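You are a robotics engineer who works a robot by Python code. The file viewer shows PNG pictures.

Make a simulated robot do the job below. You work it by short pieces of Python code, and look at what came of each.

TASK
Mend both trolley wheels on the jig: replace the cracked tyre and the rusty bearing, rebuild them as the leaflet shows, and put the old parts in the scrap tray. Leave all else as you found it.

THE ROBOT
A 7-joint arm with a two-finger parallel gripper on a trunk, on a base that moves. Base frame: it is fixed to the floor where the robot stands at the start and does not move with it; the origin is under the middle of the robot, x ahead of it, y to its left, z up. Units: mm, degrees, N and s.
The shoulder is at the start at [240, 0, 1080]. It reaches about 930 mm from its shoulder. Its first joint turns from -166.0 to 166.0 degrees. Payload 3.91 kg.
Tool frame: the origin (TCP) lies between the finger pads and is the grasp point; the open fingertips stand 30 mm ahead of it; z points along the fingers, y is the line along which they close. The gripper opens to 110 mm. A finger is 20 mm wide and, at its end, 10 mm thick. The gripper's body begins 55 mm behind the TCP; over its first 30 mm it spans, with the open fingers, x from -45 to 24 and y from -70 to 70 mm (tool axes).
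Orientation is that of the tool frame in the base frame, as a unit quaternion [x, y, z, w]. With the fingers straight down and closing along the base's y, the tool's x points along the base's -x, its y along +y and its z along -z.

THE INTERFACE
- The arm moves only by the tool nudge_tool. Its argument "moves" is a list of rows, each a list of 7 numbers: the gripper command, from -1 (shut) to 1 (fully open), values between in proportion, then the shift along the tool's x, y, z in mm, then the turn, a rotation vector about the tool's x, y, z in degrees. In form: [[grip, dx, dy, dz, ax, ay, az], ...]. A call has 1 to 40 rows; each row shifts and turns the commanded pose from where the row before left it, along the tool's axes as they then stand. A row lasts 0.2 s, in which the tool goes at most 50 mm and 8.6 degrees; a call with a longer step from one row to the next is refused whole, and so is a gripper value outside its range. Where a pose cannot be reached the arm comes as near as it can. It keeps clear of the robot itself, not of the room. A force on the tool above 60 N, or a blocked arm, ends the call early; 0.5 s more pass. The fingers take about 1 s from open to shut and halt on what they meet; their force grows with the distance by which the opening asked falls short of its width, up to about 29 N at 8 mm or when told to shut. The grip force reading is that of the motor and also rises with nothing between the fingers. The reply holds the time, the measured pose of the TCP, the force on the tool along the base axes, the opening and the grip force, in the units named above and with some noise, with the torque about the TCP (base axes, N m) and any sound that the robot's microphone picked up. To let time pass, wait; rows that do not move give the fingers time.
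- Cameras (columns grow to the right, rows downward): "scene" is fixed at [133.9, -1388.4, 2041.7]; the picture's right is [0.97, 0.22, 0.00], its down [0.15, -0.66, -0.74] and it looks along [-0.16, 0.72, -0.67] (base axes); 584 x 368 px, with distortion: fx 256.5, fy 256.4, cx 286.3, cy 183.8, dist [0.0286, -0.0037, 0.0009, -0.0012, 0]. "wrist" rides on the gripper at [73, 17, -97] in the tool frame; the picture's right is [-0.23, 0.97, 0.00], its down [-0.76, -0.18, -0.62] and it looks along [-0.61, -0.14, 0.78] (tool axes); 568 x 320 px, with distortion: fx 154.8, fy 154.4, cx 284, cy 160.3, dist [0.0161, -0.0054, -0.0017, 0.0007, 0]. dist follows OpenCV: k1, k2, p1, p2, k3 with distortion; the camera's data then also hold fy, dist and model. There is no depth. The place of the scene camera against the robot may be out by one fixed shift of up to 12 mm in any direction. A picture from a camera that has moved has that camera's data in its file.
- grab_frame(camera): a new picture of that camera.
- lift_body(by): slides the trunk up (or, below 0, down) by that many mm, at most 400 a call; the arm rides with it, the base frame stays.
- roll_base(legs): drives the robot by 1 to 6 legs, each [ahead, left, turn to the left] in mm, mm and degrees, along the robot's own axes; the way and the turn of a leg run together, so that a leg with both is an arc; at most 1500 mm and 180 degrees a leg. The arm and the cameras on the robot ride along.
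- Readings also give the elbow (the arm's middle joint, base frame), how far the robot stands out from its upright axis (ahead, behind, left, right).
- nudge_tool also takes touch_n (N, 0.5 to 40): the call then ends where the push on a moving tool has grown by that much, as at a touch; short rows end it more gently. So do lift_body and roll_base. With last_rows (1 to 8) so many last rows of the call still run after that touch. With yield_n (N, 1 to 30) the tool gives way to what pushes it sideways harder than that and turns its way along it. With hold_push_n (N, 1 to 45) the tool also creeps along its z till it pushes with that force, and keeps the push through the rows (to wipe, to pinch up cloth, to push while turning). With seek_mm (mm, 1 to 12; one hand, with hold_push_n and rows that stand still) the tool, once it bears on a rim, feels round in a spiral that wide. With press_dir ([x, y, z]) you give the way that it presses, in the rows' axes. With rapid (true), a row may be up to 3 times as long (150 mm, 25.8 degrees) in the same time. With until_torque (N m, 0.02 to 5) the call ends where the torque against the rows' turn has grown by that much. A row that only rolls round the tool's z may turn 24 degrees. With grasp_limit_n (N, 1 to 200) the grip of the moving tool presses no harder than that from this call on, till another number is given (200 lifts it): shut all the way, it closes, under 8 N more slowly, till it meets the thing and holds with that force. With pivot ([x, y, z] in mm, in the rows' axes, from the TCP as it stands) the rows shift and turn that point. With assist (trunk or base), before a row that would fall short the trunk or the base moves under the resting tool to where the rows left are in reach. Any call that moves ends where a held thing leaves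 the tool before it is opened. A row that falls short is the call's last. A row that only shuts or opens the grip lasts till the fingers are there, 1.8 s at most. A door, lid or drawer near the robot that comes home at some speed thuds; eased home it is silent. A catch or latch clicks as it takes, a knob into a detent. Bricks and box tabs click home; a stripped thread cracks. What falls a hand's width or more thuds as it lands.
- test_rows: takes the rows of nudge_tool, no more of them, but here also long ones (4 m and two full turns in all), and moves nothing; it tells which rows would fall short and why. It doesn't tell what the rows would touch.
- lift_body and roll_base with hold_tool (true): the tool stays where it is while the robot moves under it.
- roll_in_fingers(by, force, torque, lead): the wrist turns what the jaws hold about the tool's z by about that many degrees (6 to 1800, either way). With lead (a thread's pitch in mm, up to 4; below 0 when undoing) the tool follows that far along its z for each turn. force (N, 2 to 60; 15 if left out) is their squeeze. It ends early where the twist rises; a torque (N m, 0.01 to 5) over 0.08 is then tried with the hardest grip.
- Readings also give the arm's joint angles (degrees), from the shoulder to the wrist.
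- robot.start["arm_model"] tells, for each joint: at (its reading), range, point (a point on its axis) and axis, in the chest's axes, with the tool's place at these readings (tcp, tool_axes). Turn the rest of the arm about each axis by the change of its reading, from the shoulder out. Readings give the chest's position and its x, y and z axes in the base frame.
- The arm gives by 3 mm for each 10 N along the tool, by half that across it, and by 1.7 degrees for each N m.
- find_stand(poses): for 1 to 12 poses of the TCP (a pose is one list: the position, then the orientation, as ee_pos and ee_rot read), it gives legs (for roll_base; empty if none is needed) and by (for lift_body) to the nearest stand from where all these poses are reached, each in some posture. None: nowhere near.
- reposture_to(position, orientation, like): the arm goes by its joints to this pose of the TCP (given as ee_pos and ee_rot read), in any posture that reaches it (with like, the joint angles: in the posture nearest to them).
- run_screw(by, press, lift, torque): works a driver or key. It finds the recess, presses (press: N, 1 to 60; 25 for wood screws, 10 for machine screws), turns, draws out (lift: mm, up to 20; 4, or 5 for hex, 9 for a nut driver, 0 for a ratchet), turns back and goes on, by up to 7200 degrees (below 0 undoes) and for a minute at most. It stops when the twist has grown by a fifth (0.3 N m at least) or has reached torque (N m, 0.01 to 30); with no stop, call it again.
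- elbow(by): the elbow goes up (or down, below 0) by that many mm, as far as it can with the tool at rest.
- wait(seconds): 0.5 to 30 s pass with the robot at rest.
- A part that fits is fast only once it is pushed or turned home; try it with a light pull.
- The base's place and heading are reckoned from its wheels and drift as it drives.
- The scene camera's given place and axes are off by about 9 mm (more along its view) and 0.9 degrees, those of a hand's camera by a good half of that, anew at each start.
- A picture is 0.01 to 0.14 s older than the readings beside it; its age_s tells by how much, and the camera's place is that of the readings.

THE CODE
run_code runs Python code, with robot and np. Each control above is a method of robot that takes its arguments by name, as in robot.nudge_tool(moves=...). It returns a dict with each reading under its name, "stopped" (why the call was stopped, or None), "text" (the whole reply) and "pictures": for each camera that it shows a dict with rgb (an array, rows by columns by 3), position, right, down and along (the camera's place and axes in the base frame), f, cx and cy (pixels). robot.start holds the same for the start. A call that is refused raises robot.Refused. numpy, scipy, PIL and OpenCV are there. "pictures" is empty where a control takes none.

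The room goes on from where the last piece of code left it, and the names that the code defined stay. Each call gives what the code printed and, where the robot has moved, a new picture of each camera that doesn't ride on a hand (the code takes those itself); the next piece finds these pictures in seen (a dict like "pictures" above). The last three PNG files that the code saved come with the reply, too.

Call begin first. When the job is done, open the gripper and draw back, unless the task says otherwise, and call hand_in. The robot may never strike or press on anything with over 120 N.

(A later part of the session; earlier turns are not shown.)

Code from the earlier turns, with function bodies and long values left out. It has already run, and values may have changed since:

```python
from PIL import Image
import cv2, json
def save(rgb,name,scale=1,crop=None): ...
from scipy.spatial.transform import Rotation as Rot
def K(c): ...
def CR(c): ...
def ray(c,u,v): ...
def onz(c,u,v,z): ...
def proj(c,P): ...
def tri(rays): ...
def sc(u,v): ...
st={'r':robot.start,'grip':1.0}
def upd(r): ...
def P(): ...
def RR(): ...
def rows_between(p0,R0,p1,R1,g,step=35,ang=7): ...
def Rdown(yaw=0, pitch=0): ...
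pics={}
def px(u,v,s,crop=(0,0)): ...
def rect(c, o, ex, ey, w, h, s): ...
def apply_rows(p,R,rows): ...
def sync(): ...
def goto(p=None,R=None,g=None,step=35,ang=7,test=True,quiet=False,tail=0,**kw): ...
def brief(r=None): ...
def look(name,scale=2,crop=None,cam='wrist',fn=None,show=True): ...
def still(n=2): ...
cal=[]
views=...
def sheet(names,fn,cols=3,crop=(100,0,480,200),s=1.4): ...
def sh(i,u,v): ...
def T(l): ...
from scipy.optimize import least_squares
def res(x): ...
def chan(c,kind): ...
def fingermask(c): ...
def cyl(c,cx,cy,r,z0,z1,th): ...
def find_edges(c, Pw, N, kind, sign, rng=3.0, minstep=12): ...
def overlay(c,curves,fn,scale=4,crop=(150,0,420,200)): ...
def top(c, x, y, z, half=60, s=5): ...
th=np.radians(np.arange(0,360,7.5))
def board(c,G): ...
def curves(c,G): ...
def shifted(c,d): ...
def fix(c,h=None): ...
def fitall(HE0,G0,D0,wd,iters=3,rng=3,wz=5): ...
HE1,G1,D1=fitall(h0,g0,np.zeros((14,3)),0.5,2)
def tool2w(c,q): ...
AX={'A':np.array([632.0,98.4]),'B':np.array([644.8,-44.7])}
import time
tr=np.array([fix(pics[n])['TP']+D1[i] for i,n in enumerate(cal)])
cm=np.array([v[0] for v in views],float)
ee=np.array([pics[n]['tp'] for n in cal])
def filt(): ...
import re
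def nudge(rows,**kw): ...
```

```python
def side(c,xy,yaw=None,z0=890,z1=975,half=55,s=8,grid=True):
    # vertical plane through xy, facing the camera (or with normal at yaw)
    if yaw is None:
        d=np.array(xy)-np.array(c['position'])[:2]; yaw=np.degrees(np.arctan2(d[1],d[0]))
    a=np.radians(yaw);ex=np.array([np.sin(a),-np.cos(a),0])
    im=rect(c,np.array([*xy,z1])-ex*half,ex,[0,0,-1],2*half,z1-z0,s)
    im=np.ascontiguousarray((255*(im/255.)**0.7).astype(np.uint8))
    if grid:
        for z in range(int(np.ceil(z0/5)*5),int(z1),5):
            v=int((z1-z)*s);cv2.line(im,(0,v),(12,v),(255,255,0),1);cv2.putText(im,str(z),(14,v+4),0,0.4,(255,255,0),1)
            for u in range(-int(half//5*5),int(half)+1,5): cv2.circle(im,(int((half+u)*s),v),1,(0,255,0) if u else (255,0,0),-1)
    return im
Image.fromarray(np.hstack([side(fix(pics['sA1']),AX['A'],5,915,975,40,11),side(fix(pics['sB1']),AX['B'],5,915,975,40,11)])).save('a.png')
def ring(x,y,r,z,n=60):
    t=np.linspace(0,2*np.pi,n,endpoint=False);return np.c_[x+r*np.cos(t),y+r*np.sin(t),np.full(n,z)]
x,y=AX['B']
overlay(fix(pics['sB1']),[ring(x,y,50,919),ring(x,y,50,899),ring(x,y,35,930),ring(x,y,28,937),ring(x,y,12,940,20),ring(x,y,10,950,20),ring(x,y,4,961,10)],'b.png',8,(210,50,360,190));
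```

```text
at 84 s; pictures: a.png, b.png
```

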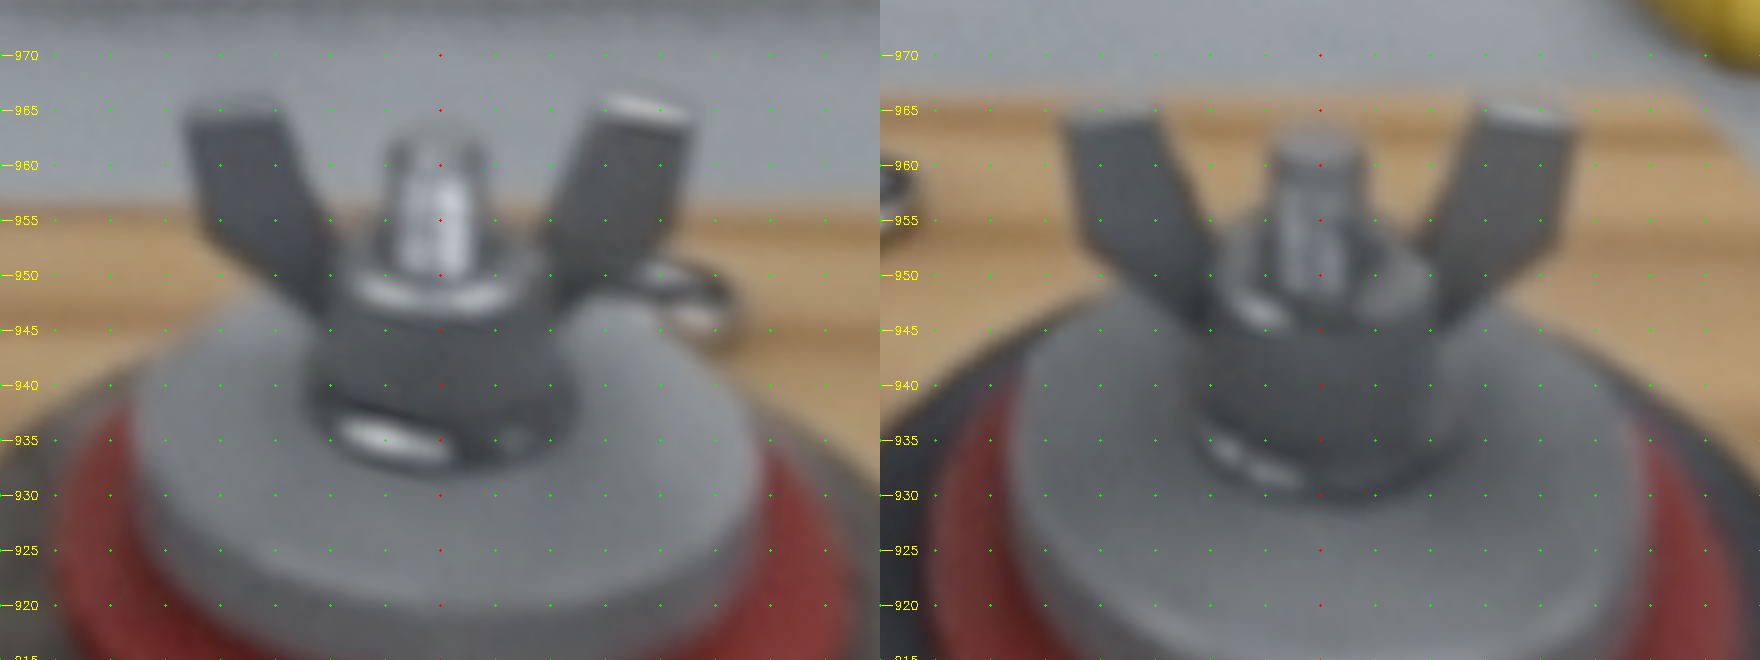

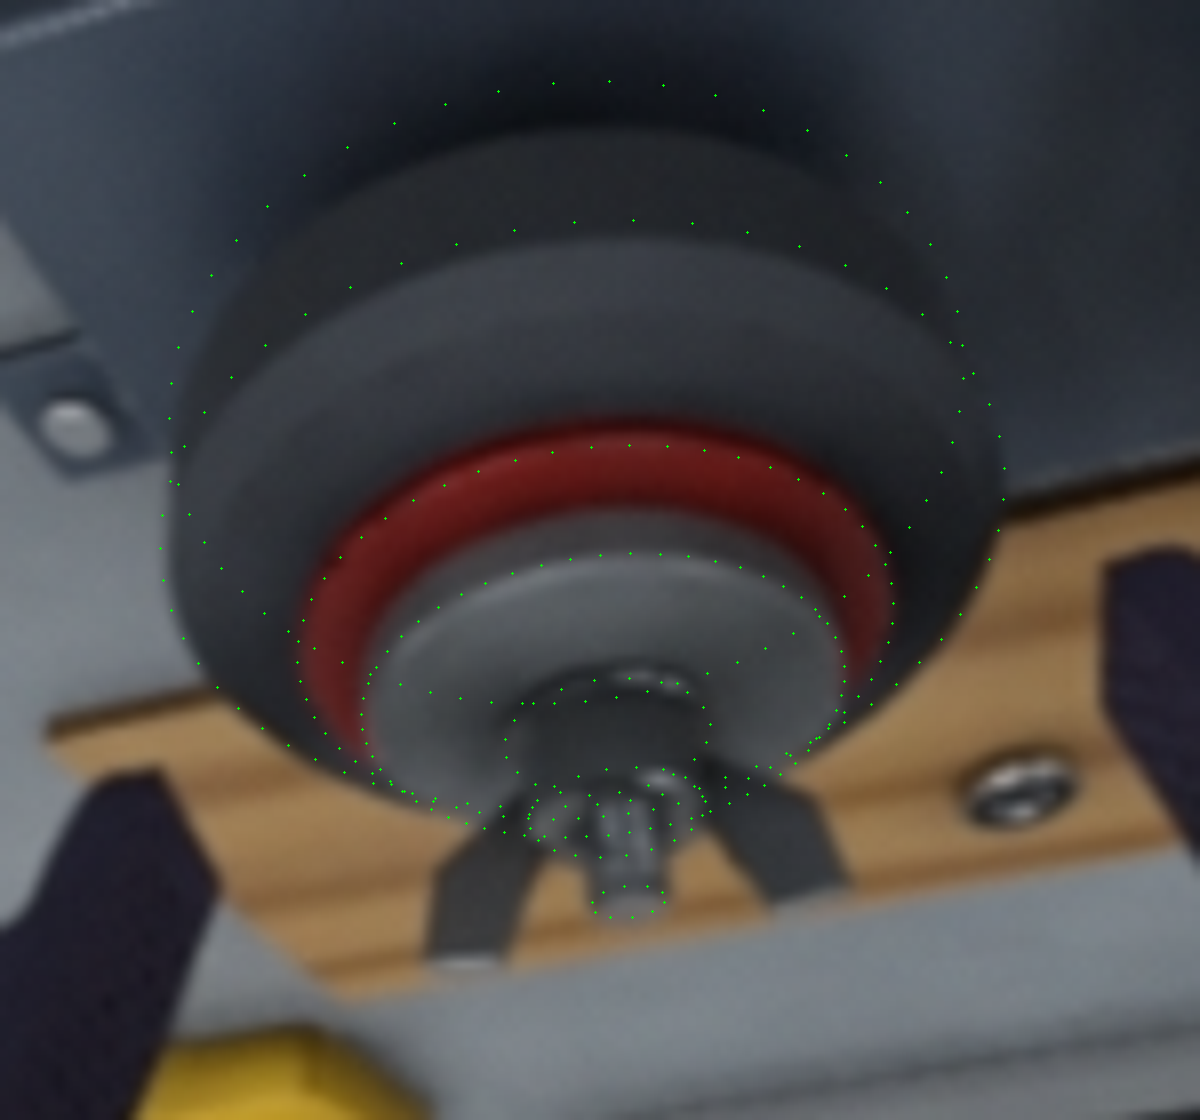

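```python
def gp(gap): return float(np.clip(2*gap/110-1,-1,1))
def finger_poly(c,gap):
    m=np.zeros((320,568),np.uint8)
    for sy in (-1,1):
        q=np.array([[x,sy*(gap/2+y),z] for x in(-10.5,10.5) for y,z in((-0.5,30.5),(10,30.5),(17,8),(24,-50),(-0.5,-50))])
        uv=proj(c,c['TP']+c['TR'].apply(q))
        cv2.fillConvexPoly(m,cv2.convexHull(uv.round().astype(np.int32)),1)
    return cv2.dilate(m,np.ones((4,4),np.uint8))>0
def fingermask(c):
    V,U=np.mgrid[:320,:568]
    body=(V>215-(U-170)*0.135-4)
    return body|finger_poly(c,c.get('gap',110))
def look(name='last',scale=2,crop=None,cam='wrist',fn=None,show=False):
    c=robot.grab_frame(camera=cam)['pictures'][cam]; c['tp']=P(); c['tR']=RR(); c['gap']=st['r']['finger_gap']; pics[name]=c
    if show: save(c['rgb'],(fn or name)+'.png',scale,crop)
    return fix(c)
def locate(c,xy,model,rng=3,freez=False,minstep=8,ths=None):
    # model: list of (r,z0,z1,kind,sign)
    x=np.array([*xy,0.]);t_=th if ths is None else ths
    for it in range(3):
        E=[find_edges(c,*cyl(c,x[0],x[1],r,z0+x[2],z1+x[2],t_),k,sg,rng if it==0 else 1.5,minstep) for r,z0,z1,k,sg in model]
        def res(x):
            out=[[x[2]*(0.01 if freez else 100)]]
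            for (r,z0,z1,k,sg),(e,n,ok) in zip(model,E):
                if ok.any(): out.append(((proj(c,cyl(c,x[0],x[1],r,z0+x[2],z1+x[2],t_)[0][ok])-e[ok])*n[ok]).sum(1))
            return np.concatenate(out)
        so=least_squares(res,x,loss='soft_l1',f_scale=0.3);x=so.x
    return x,float(np.median(np.abs(so.fun))),len(so.fun)-1
WM=[(35.02,927,929.9,'red',-1),(28.1,932,935.6,'red',1)]
def offs(w,model=WM,freez=True):
    c=look();x,e,n=locate(c,AX[w],model,freez=freez)
    true=c['TP']-np.r_[x[:2]-AX[w],x[2]]
    return true,e,n
goto([640,-45,1030.],Rdown(-175),quiet=True)
goto([*AX['A'],1030.],Rdown(-84),g=gp(62),quiet=True)
goto([*AX['A'],1000.],tail=2)
print(offs('A'))
goto([*AX['A'],972.],step=10,tail=2)
for d in ([0,0,0],[0.5,0,0],[0.5,0,0],[0.5,0,0],[-0.5,0,0],[-0.5,0,0],[-0.5,0,0],[0,0.5,0],[0,0.5,0],[0,-0.5,0],[0,-0.5,0],[0,0,2],[0,0,-2]):
    goto(st['cp']+d,test=False,tail=2,quiet=True);t_,e,n=offs('A');print(st['cp'],'true',t_,'ee',P(),round(e,2),n)
c=look();overlay(c,[cyl(c,*AX['A'],r,z0,z1,th)[0] for r,z0,z1,_,_ in WM],'a.png',6,(190,40,390,200));
```

```text
t 89.8 pos [632.7, 97.7, 998.7] cmd [632.1, 98.3, 999.8] yaw -84.2 z [-0.001, -0.001, -1.0] F [-0.7, -0.2, -0.3] T [-0.01, 0.02, 0.03] gap 62.4 gf 0.0 stop None
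    mean force: [0.07, 0.3, -0.55]
(array([631.99,  97.77, 999.28]), 0.08589493184868169, 83)
t 90.9 pos [632.0, 98.4, 972.0] cmd [632.0, 98.4, 972.0] yaw -84.2 z [-0.001, -0.001, -1.0] F [-0.6, 0.3, -0.3] T [0.0, 0.01, 0.01] gap 62.4 gf 0.1 stop None
    mean force: [-0.03, -0.43, 0.06]
[632.01  98.4  972.01] true [632.94  98.49 972.12] ee [632.1  98.4 972.1] 0.11 62
[632.46  98.41 972.02] true [632.88  98.41 972.46] ee [632.1  98.5 972.1] 0.13 62
[633.01  98.42 972.07] true [633.87  98.58 972.68] ee [633.4  98.5 972.4] 0.1 59
[633.5   98.43 972.1 ] true [633.85  98.65 972.34] ee [633.4  98.5 972.4] 0.13 61
[633.04  98.44 972.14] true [633.85  98.55 972.68] ee [633.4  98.5 972.4] 0.13 63
[632.7   98.67 972.15] true [633.66  99.55 972.53] ee [634.  100.6 972.3] 0.11 62
[632.17  98.69 972.06] true [632.29  99.18 972.43] ee [631.9  98.9 971.3] 0.12 61
[632.15  99.17 971.99] true [632.24  99.23 972.42] ee [632.   99.  971.3] 0.11 62
[632.11  99.73 971.88] true [632.1  100.23 972.35] ee [631.8 100.3 970.9] 0.1 62
[632.    99.35 972.01] true [632.24  99.2  972.25] ee [631.  100.4 973.2] 0.13 61
[631.9   99.01 972.13] true [632.29  99.21 972.45] ee [631.  100.5 973.2] 0.1 62
[632.01  99.09 974.23] true [632.27  99.3  974.49] ee [633.   99.8 975.2] 0.13 65
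[631.92  99.16 972.32] true [632.36  99.32 972.81] ee [631.1  99.8 973.1] 0.13 62
at 100 s; pictures: scene, a.png
```

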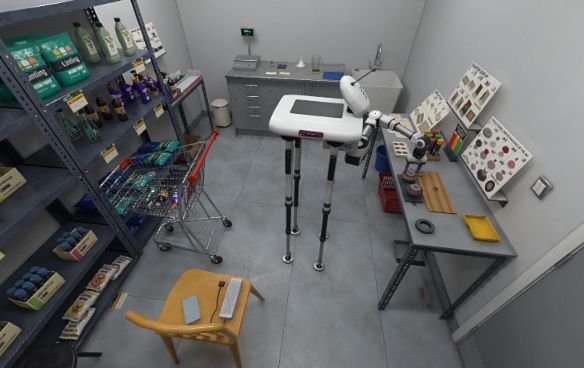

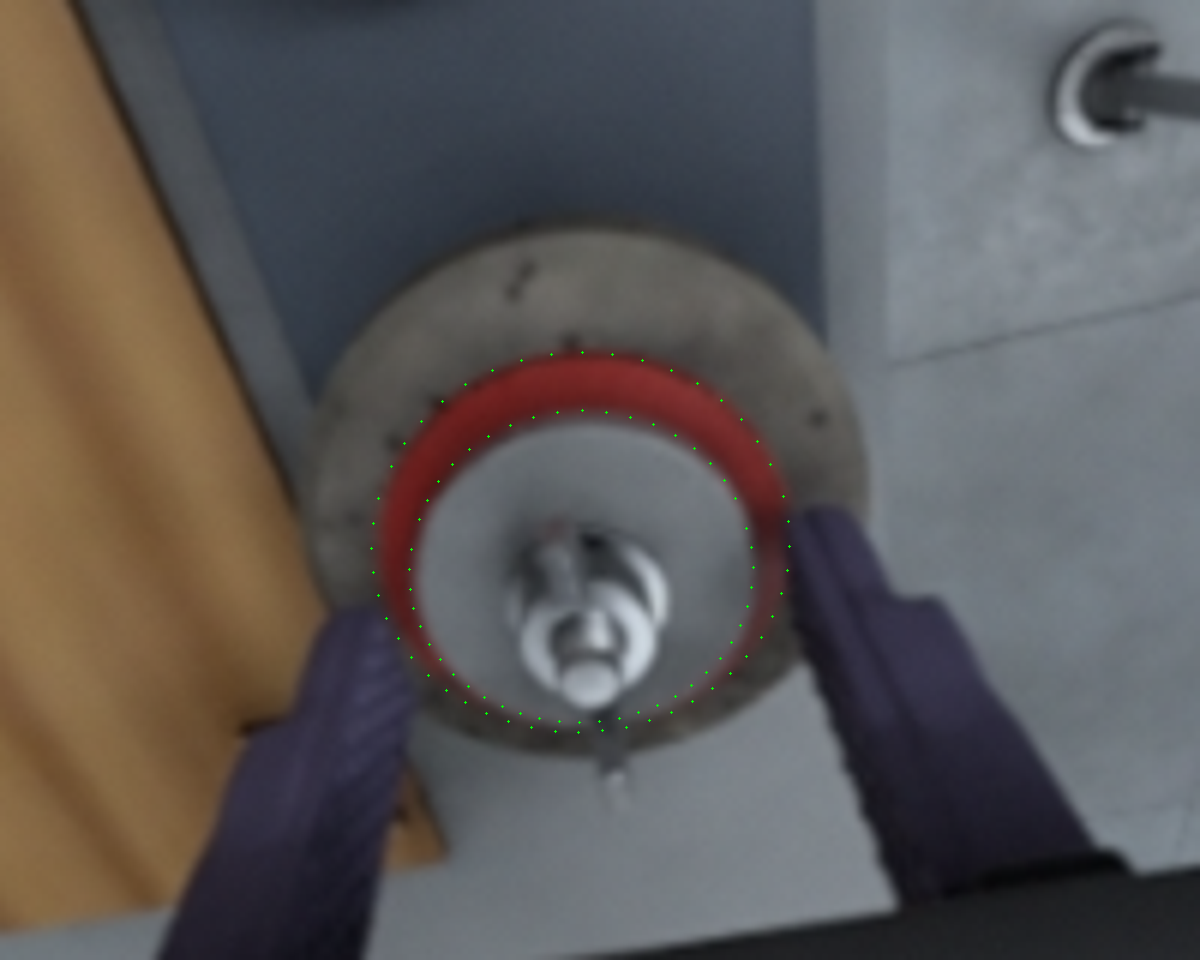

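```python
st['lastp']=P()
def filt():
    if np.linalg.norm(st['r']['contact_force'])>2.5: return
    if np.linalg.norm(st['cp']-st['lastp'])<3: return
    st['lastp']=st['cp'].copy()
    st['var']+=0.004
    k=st['var']/(st['var']+0.8); st['var']*=(1-k)
    st['cp']=st['cp']+k*(P()-st['cp'])
    st['cR']=st['cR']*Rot.from_rotvec(k*(st['cR'].inv()*RR()).as_rotvec())
def grip(gap,n=1,**kw):
    g=gp(gap); return nudge([[g,0,0,0,0,0,0]]*n,**kw)
def meanF(sec=0.6):
    r=upd(robot.wait(seconds=sec)); return np.array(r['mean force'])
st['cp']=st['cp']+[0.4,0,0.3]
goto([*AX['A'],975],tail=1,quiet=True);goto([*AX['A'],972],tail=2)
print(offs('A'))
grip(0,3);brief()
c=look();save(c['rgb'],'a.png',6,(190,40,390,200))
for i in range(6):
    nudge([[-1,0,0,-0.03,0,0,-5]]*2);brief()
c=look();save(c['rgb'],'b.png',6,(190,40,390,200))
```

```text
t 101.4 pos [629.6, 99.1, 971.7] cmd [632.0, 98.4, 972.0] yaw -84.2 z [-0.001, -0.001, -1.0] F [0.1, -0.7, -0.3] T [0.02, 0.02, 0.02] gap 62.4 gf 0.2 stop None
    mean force: [0.04, -0.36, 0.07]
(array([631.48,  97.93, 971.83]), 0.1032940397878633, 61)
t 102.8 pos [629.8, 99.1, 971.6] cmd [632.0, 98.4, 972.0] yaw -84.2 z [-0.001, -0.001, -1.0] F [1.7, 0.2, 0.2] T [0.02, -0.02, -0.02] gap 24.8 gf 29.1 stop None
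    mean force: [0.25, -0.02, 0.13]
t 103.6 pos [629.7, 99.1, 971.5] cmd [632.0, 98.4, 972.1] yaw -74.2 z [-0.002, 0.001, -1.0] F [-1.0, 0.1, -0.1] T [0.0, -0.03, -0.03] gap 24.8 gf 29.0 stop None
t 104.3 pos [631.9, 99.4, 970.6] cmd [632.0, 98.4, 972.1] yaw -64.2 z [-0.002, 0.001, -1.0] F [-0.1, 0.9, 0.0] T [-0.02, -0.03, 0.01] gap 24.8 gf 28.9 stop None
t 105.1 pos [631.8, 96.9, 972.6] cmd [632.0, 98.4, 972.2] yaw -54.5 z [0.001, -0.003, -1.0] F [-3.4, 0.5, 2.6] T [0.07, -0.12, -0.27] gap 19.1 gf 28.9 stop None
t 105.8 pos [631.8, 96.9, 972.6] cmd [632.0, 98.4, 972.2] yaw -44.4 z [-0.001, -0.002, -1.0] F [0.1, 0.4, 2.3] T [-0.04, 0.02, -0.24] gap 19.1 gf 29.9 stop None
t 106.5 pos [631.9, 97.0, 972.7] cmd [632.0, 98.4, 972.3] yaw -34.2 z [0.003, -0.003, -1.0] F [0.4, 0.4, 3.2] T [0.02, 0.0, -0.06] gap 19.1 gf 29.0 stop None
t 107.2 pos [631.6, 97.1, 972.7] cmd [632.0, 98.4, 972.4] yaw -24.1 z [0.002, -0.002, -1.0] F [0.7, 0.6, 3.7] T [0.02, 0.01, -0.04] gap 18.8 gf 28.9 stop None
at 107 s; pictures: scene, a.png, b.png
```

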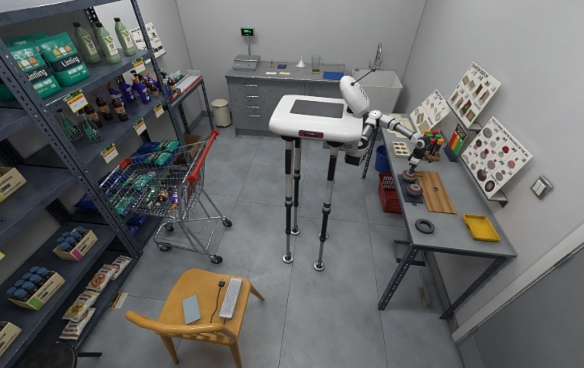

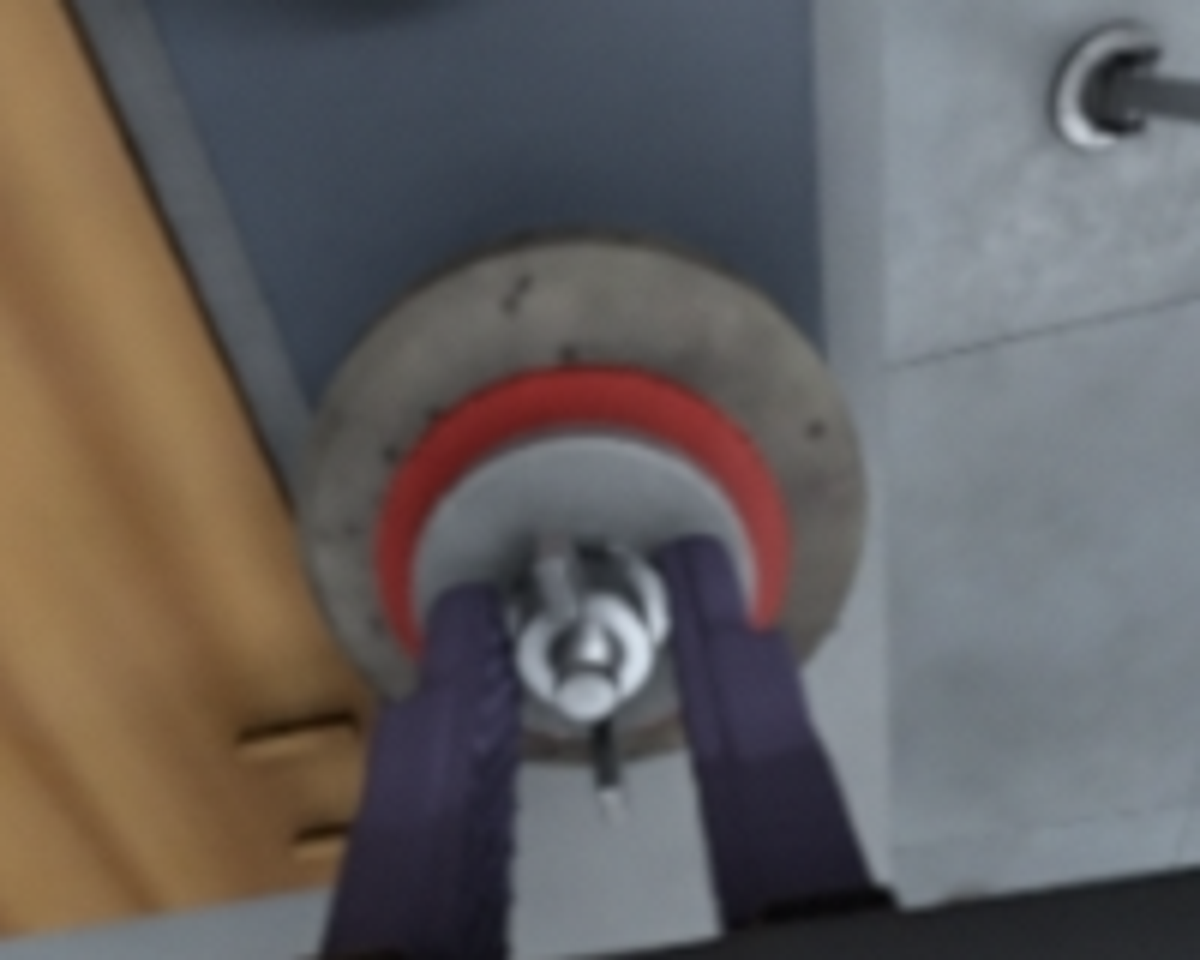

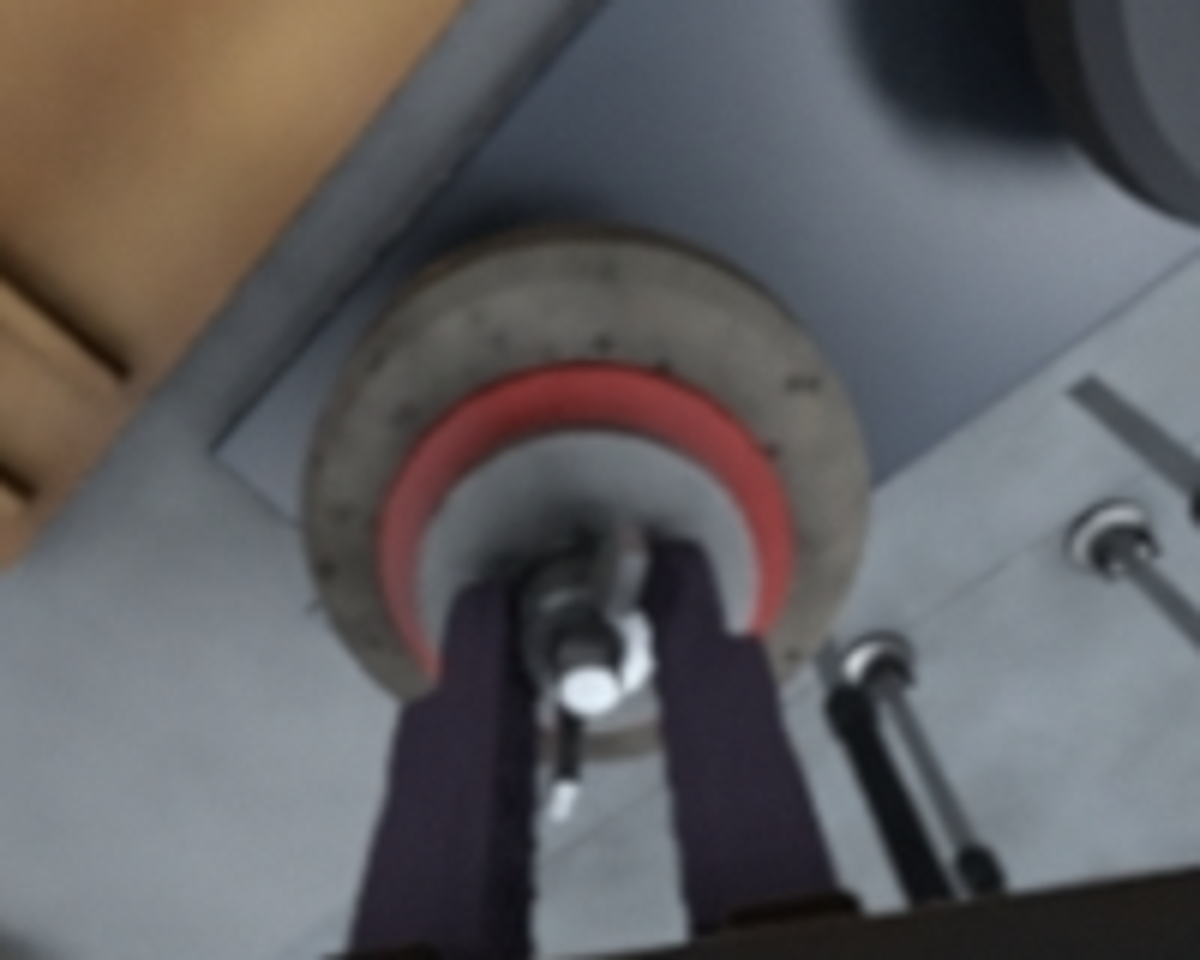

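```python
def yawof(R): 
    M=R.as_matrix(); return float(np.degrees(np.arctan2(M[1,0],M[0,0])))
def spin(deg,dz=0,g=None,per=8.4,**kw):
    # deg>0: anticlockwise seen from above; dz: rise in mm
    g=st['grip'] if g is None else g
    n=int(np.ceil(abs(deg)/per))
    return nudge([[g,0,0,-dz/n,0,0,-deg/n]]*n,**kw)
grip(34,2)
goto([*AX['A'],973.5],Rdown(-46),tail=1)
c=look();im1=top(c,*AX['A'],965,35,8)
grip(0,2);brief();print(meanF())
for i in range(4):
    spin(142/4,0.15);brief();print(meanF())
grip(62,2)
c=look();im2=top(c,*AX['A'],965,35,8)
Image.fromarray(np.hstack([im1,im2])).save('a.png');print(st['r']['joint angles'])
```

```text
t 109.5 pos [631.4, 99.5, 973.9] cmd [632.0, 98.4, 973.5] yaw -46.0 z [0.003, -0.003, -1.0] F [0.3, 0.2, -0.2] T [0.01, -0.02, 0.03] gap 33.9 gf 0.1 stop None
t 110.5 pos [631.3, 99.4, 973.8] cmd [632.0, 98.4, 973.5] yaw -46.0 z [0.003, -0.003, -1.0] F [-0.8, -0.4, 0.2] T [-0.01, 0.0, 0.0] gap 19.7 gf 28.9 stop None
    mean force: [-0.14, -0.34, 0.15]
[-0.66 -0.39 -0.5 ]
t 112.5 pos [631.3, 99.4, 974.0] cmd [632.0, 98.4, 973.6] yaw -10.2 z [0.002, -0.002, -1.0] F [0.2, -0.5, 1.0] T [-0.01, 0.05, 0.0] gap 19.7 gf 28.9 stop None
[-0.19 -0.13  0.24]
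t 114.4 pos [631.3, 99.3, 974.1] cmd [632.0, 98.4, 973.8] yaw 25.2 z [0.004, -0.001, -1.0] F [0.3, -2.2, -0.8] T [-0.01, 0.02, -0.01] gap 19.7 gf 29.3 stop None
[ 1.07 -2.42 -0.02]
t 116.3 pos [631.3, 99.3, 974.3] cmd [632.0, 98.4, 973.9] yaw 60.8 z [0.003, -0.001, -1.0] F [0.9, -0.3, 2.8] T [-0.02, 0.0, -0.01] gap 19.7 gf 28.6 stop None
[-0.09  0.37  3.11]
t 118.2 pos [631.3, 99.2, 974.4] cmd [632.0, 98.4, 974.1] yaw 96.0 z [0.004, 0.002, -1.0] F [-0.5, 0.4, 0.0] T [-0.03, -0.02, -0.02] gap 19.7 gf 29.1 stop None
[0.22 0.   0.16]
[-77.3, 109.6, 85.1, 121.1, 70.8, 84.0, -139.6]
at 120 s; pictures: scene, a.png
```

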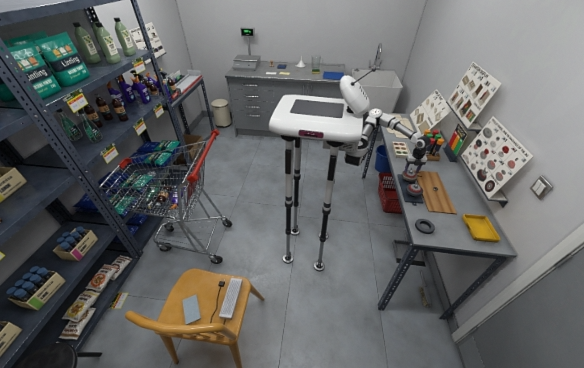

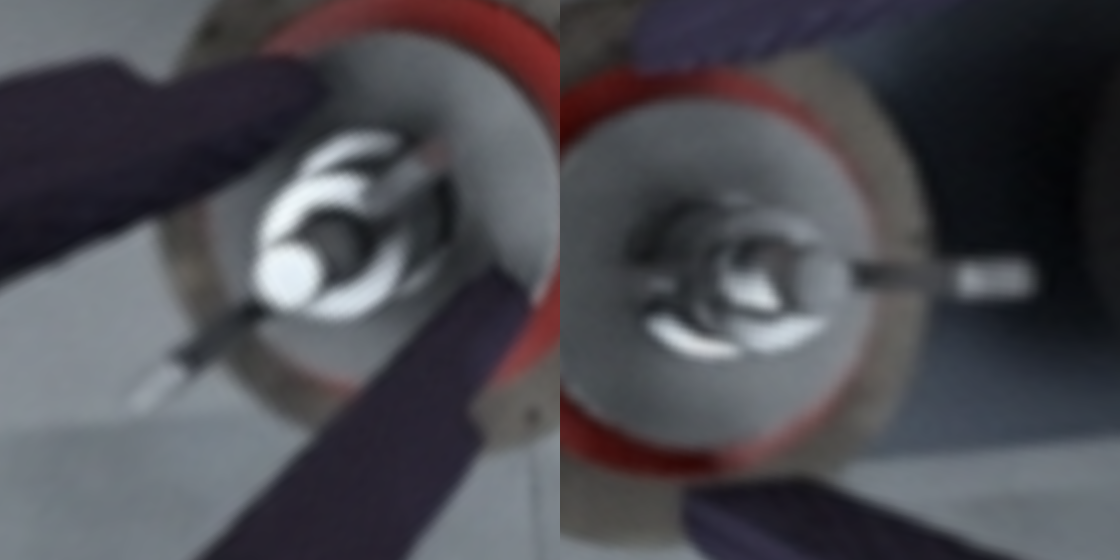

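```python
nut={'A':{'turns':0.5,'z':974.1},'B':{'turns':0,'z':973.3}}
def undo_stroke(w,y0=-86,pitch=1.5):
    n=nut[w]
    d=((y0-yawof(st['cR']))%360)-360
    if d<-270: d+=360
    if abs(d)>1: spin(d,per=20)
    goto([*AX[w],n['z']],Rdown(y0),test=False,quiet=True,tail=1)
    grip(0,2); gap=st['r']['finger_gap']
    r=spin(180,pitch/2)
    if r['stopped']: brief(); raise RuntimeError('stop')
    n['turns']+=0.5;n['z']+=pitch/2
    F0=meanF(0.5)
    nudge([[-1,0,0,-2,0,0,0]]);F1=meanF(0.5)
    free=F1[2]>-2.0 and F1[2]-F0[2]>-2.5
    print(w,n['turns'],'z %.2f'%n['z'],'gap',gap,st['r']['finger_gap'],'F0',F0,'F1',F1,'T',st['r']['ft_torque'],'free',free)
    if not free:
        nudge([[-1,0,0,2,0,0,0]]); grip(62,1)
    return free
t0=time.time()
for i in range(5):
    if undo_stroke('A'): break
print(time.time()-t0)
c=look();Image.fromarray(side(c,AX['A'],None,925,985,35,10)).save('a.png')
```

```text
A 1.0 z 974.85 gap 19.7 19.7 F0 [0.43 0.63 2.98] F1 [ 0.31 -0.41 -2.78] T [-0.03, -0.01, 0.04] free False
A 1.5 z 975.60 gap 19.8 19.8 F0 [-0.01 -0.82  0.47] F1 [ 0.66 -3.03 -2.5 ] T [-0.03, -0.03, 0.02] free False
A 2.0 z 976.35 gap 19.8 19.7 F0 [-0.27  3.33  3.11] F1 [-0.07  0.58 -2.34] T [0.05, -0.03, 0.02] free False
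A 2.5 z 977.10 gap 19.9 19.9 F0 [ 0.09 -0.16  3.23] F1 [-0.06 -0.56 -2.64] T [0.0, 0.02, 0.08] free False
A 3.0 z 977.85 gap 19.7 19.7 F0 [ 0.52 -0.13  2.99] F1 [ 0.18  0.16 -2.57] T [-0.02, -0.02, 0.02] free False
47.046205043792725
at 179 s; pictures: scene, a.png
```

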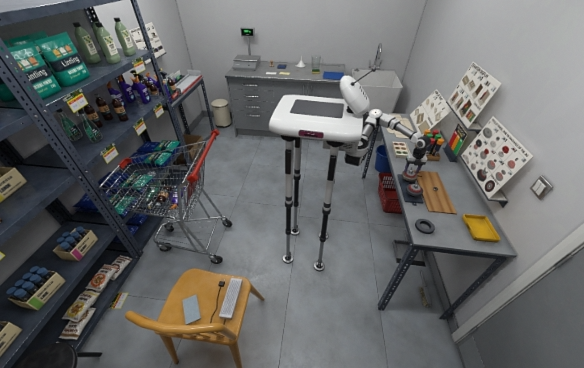

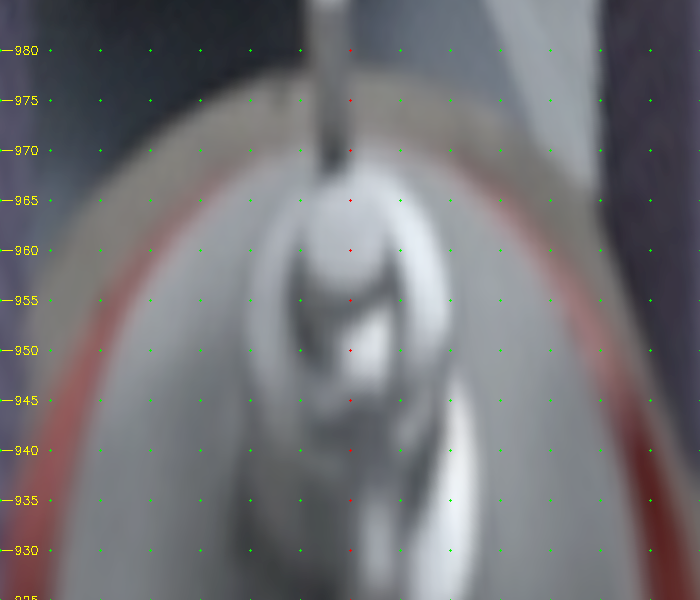

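```python
def undo_stroke(w,y0=-86,pitch=1.5):
    n=nut[w]
    d=((y0-yawof(st['cR']))%360)-360
    if d<-270: d+=360
    if abs(d)>1: spin(d,per=20)
    goto([*AX[w],n['z']],Rdown(y0),test=False,quiet=True,tail=1)
    grip(0,2); gap=st['r']['finger_gap']
    r=spin(180,pitch/2)
    if r['stopped']: brief(); raise RuntimeError('stop')
    n['turns']+=0.5;n['z']+=pitch/2
    F0=meanF(0.5)
    nudge([[-1,0,0,-2.5,0,0,0]]);F1=meanF(0.5)
    free=F1[2]>-1.8
    print(w,n['turns'],'z %.2f'%n['z'],'gap',gap,st['r']['finger_gap'],'F0',F0,'F1',F1,'T',st['r']['ft_torque'],'free',free)
    if not free:
        nudge([[-1,0,0,2.5,0,0,0]]); grip(62,1)
    return free
for i in range(8):
    if undo_stroke('A'): break
c=look();save(c['rgb'],'a.png',6,(190,40,390,200))
```

```text
A 3.5 z 978.60 gap 19.7 19.7 F0 [2.46 3.78 2.64] F1 [-0.79  2.36 -4.87] T [0.09, 0.02, -0.02] free False
A 4.0 z 979.35 gap 19.6 19.6 F0 [0.83 0.59 2.74] F1 [-0.62  0.17 -5.45] T [0.01, 0.01, 0.03] free False
A 4.5 z 980.10 gap 19.9 19.9 F0 [-0.18  0.36  0.01] F1 [ 0.03 -0.11 -0.17] T [0.0, 0.01, -0.02] free True
at 214 s; pictures: scene, a.png
```

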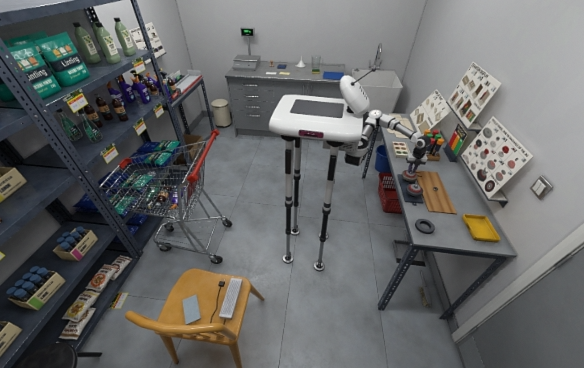

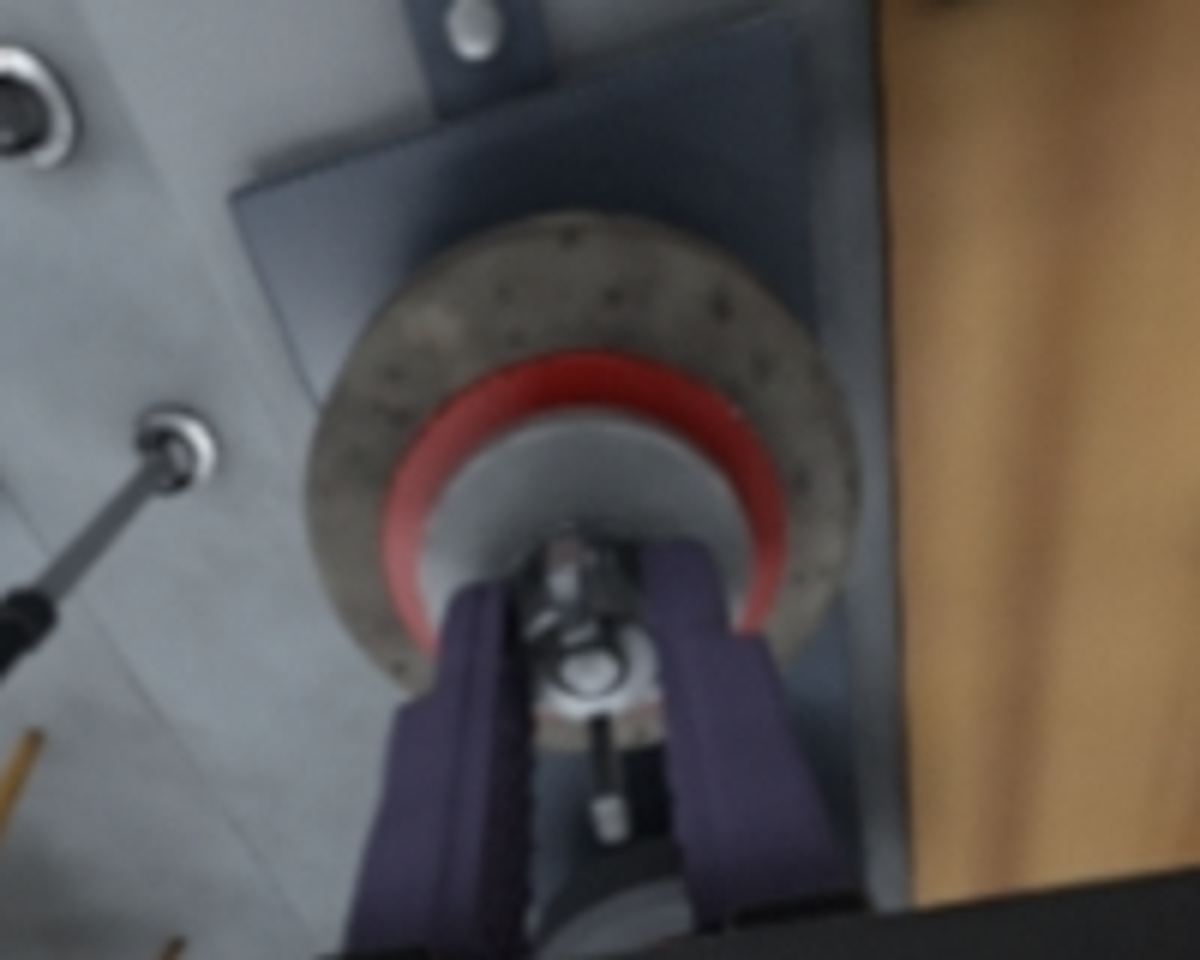

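```python
def BD(u,v):
    a=np.radians(5.09);return np.array([787.2,40.0])+u*np.array([np.cos(a),np.sin(a)])+v*np.array([-np.sin(a),np.cos(a)])
def up(dz,step=3,touch=6,**kw):
    return goto(st['cp']+[0,0,dz],step=step,touch_n=touch,test=False,**kw)
look('nutA_ref')
up(24)
c=look('nutA_held');save(c['rgb'],'a.png',6,(190,40,390,200))
goto(st['cp']+[0,0,25],quiet=True)
spot={'nutA':BD(-35,85)}
goto([*spot['nutA'],1030],Rdown(5),quiet=True)
goto([*spot['nutA'],908],tail=1)
goto([*spot['nutA'],892],step=1,touch_n=2,test=False)
print(meanF())
c=look('nutA_down');save(c['rgb'],'b.png',6,(190,40,390,200))
```

```text
t 215.5 pos [631.6, 98.5, 999.9] cmd [632.0, 98.4, 1005.9] yaw 93.7 z [0.003, 0.0, -1.0] F [-0.4, -0.5, -0.3] T [-0.02, 0.0, -0.02] gap 19.9 gf 29.0 stop None
t 220.6 pos [744.1, 121.5, 904.0] cmd [744.7, 121.6, 907.7] yaw 4.8 z [0.002, 0.002, -1.0] F [0.3, 0.1, -0.8] T [0.02, 0.02, 0.01] gap 19.9 gf 29.1 stop None
t 223.0 pos [746.0, 121.6, 897.9] cmd [744.8, 121.6, 897.9] yaw 4.8 z [0.002, 0.002, -1.0] F [-0.5, -0.4, 1.5] T [0.0, 0.03, 0.0] gap 19.9 gf 29.3 stop stopped in row 9: the force on the tool changed by as much as was asked; the commanded pose now lies on the row's line, as far along as the tool got
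    stopped in row 9: the force on the tool changed by as much as was asked; the commanded pose now lies on the row's line, as far along as the tool got
[ 0.29 -0.21 -0.01]
at 224 s; pictures: scene, a.png, b.png
```

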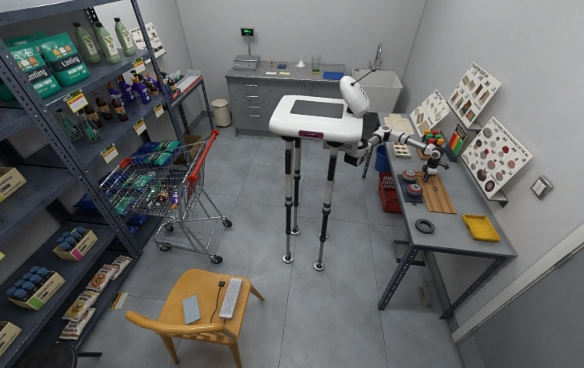

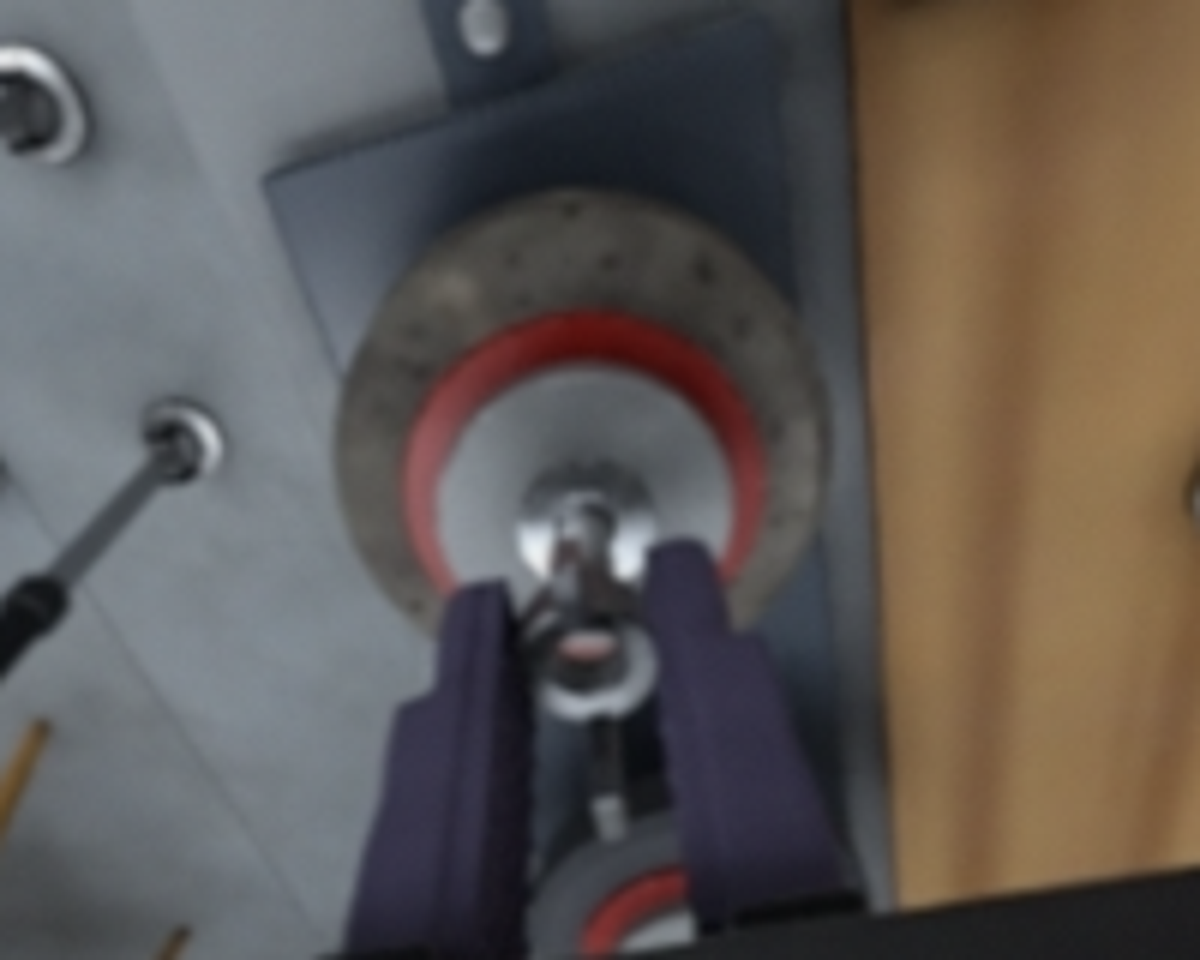

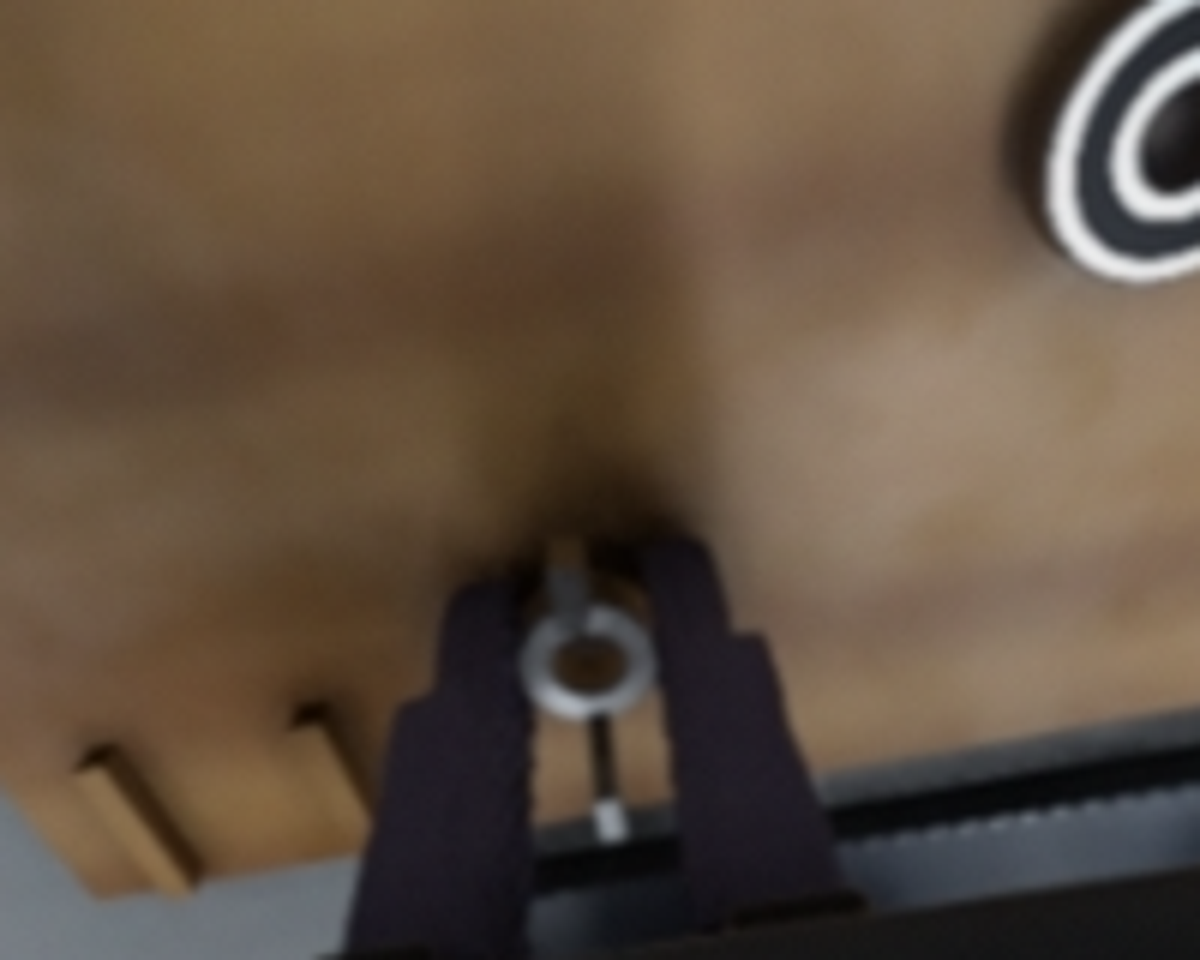

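```python
goto(st['cp']+[0,0,-0.5],test=False,quiet=True)
put={'nutA':(st['cp'].copy(),5)}
grip(45,2)
c=look('nutA_free');save(c['rgb'],'a.png',6,(190,40,390,200))
goto(st['cp']+[0,0,60],step=20,tail=2)
goto(st['cp']+[0,0,40],step=20,tail=2)
up(24);still(3);brief()
up(-24);still(3);brief()
goto(st['cp']+[0,0,24],step=3);still(3);brief()
```

```text
t 226.2 pos [745.3, 120.6, 958.4] cmd [745.2, 121.4, 957.7] yaw 4.8 z [0.004, 0.002, -1.0] F [0.8, -0.9, 0.0] T [0.02, -0.02, 0.0] gap 44.8 gf 0.1 stop None
    mean force: [0.12, 0.06, 0.38]
t 227.1 pos [745.5, 120.2, 997.0] cmd [745.2, 121.1, 997.6] yaw 4.8 z [0.002, 0.002, -1.0] F [0.0, 0.4, -0.7] T [0.0, 0.02, 0.0] gap 44.8 gf 0.0 stop None
    mean force: [-0.55, -0.02, 0.42]
t 229.1 pos [744.1, 121.7, 1020.5] cmd [745.0, 121.2, 1021.4] yaw 4.8 z [0.002, 0.002, -1.0] F [0.4, -0.9, 1.1] T [-0.01, 0.01, -0.03] gap 44.8 gf 0.1 stop None
t 229.8 pos [744.2, 121.7, 1020.4] cmd [745.0, 121.2, 1021.4] yaw 4.8 z [0.002, 0.002, -1.0] F [0.5, 0.4, -0.3] T [-0.01, 0.0, -0.02] gap 44.8 gf 0.1 stop None
    mean force: [-0.07, 0.03, -0.04]
t 231.8 pos [744.4, 122.1, 997.0] cmd [744.9, 121.4, 997.4] yaw 4.8 z [0.002, 0.002, -1.0] F [-0.4, -0.7, -0.5] T [0.01, 0.0, 0.0] gap 44.8 gf 0.1 stop None
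t 232.5 pos [744.4, 122.2, 997.2] cmd [744.9, 121.4, 997.4] yaw 4.8 z [0.002, 0.002, -1.0] F [0.4, -0.1, 0.9] T [0.0, -0.02, 0.0] gap 44.8 gf 0.1 stop None
    mean force: [0.26, -0.03, -0.13]
t 234.4 pos [744.7, 121.8, 1021.7] cmd [744.9, 121.4, 1021.4] yaw 4.8 z [0.002, 0.002, -1.0] F [-0.8, -0.7, -0.1] T [-0.01, 0.07, -0.01] gap 44.8 gf 0.0 stop None
t 235.1 pos [744.9, 121.7, 1021.6] cmd [744.9, 121.4, 1021.4] yaw 4.8 z [0.002, 0.002, -1.0] F [-0.5, 0.0, -0.1] T [-0.01, -0.05, 0.02] gap 44.8 gf 0.0 stop None
    mean force: [0.07, 0.3, -0.19]
at 235 s; pictures: scene, a.png
```

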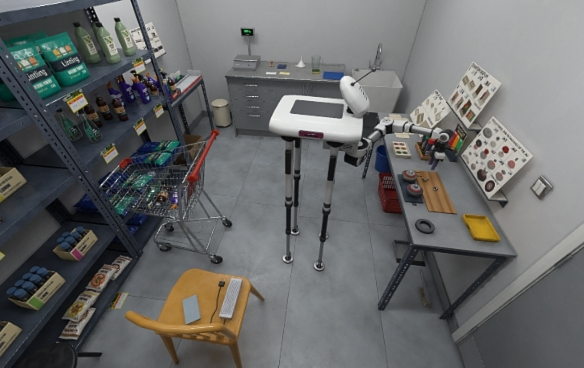

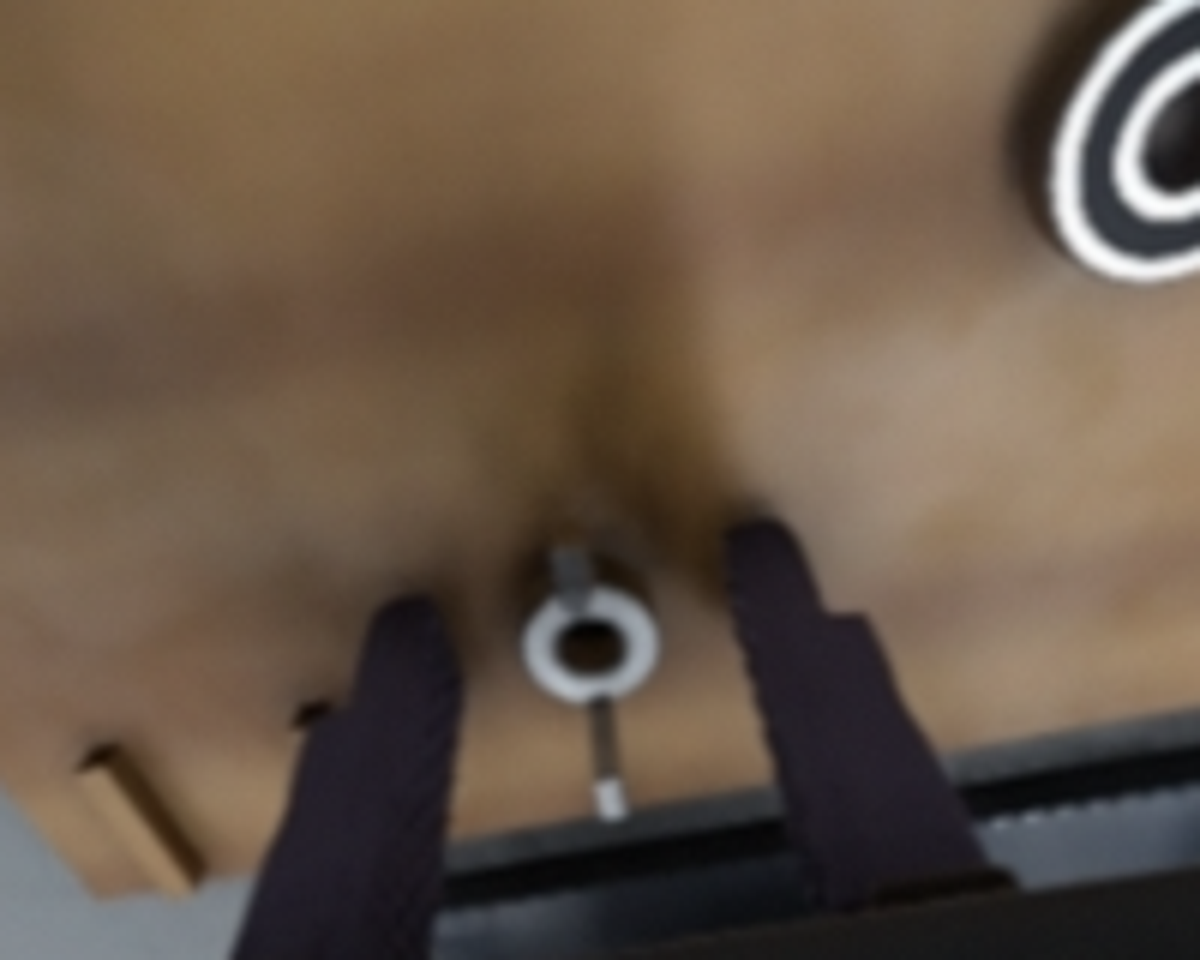

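```python
for n in ('nutA_ref','nutA_held','nutA_down','nutA_free'):
    c=fix(pics[n]);print(n,c['TP'],pics[n]['tp'])
for n in ('nutA_ref','nutA_held'):
    c=fix(pics[n]);print(locate(c,AX['A'],WM,freez=True))
goto([640,98,1030],Rdown(-85),g=1,quiet=True)
goto([640,98,1030],Rdown(-175),quiet=True)
goto([620,98,972.],Rdown(-175,-32),tail=2);c=look('sA3')
Image.fromarray(side(c,AX['A'],5,915,975,40,14)).save('a.png')
```

```text
nutA_ref [631.85  98.71 977.32] [631.4  98.3 976.8]
nutA_held [ 631.28   98.56 1000.73] [631.6  98.5 999.9]
nutA_down [745.55 121.74 898.19] [746.  121.6 897.9]
nutA_free [745.54 122.09 898.21] [746.  121.9 897.9]
(array([632.15,  98.58,  -0.33]), 0.1208133805700243, 51)
(array([631.93,  98.07,  -0.13]), 0.14762304192553222, 62)
t 242.7 pos [618.6, 98.3, 972.2] cmd [619.8, 98.0, 972.0] yaw -174.8 z [0.529, 0.043, -0.847] F [0.2, -0.5, -0.3] T [0.0, -0.01, -0.05] gap 109.9 gf 0.1 stop None
    mean force: [-0.16, 0.06, -0.32]
at 243 s; pictures: scene, a.png
```

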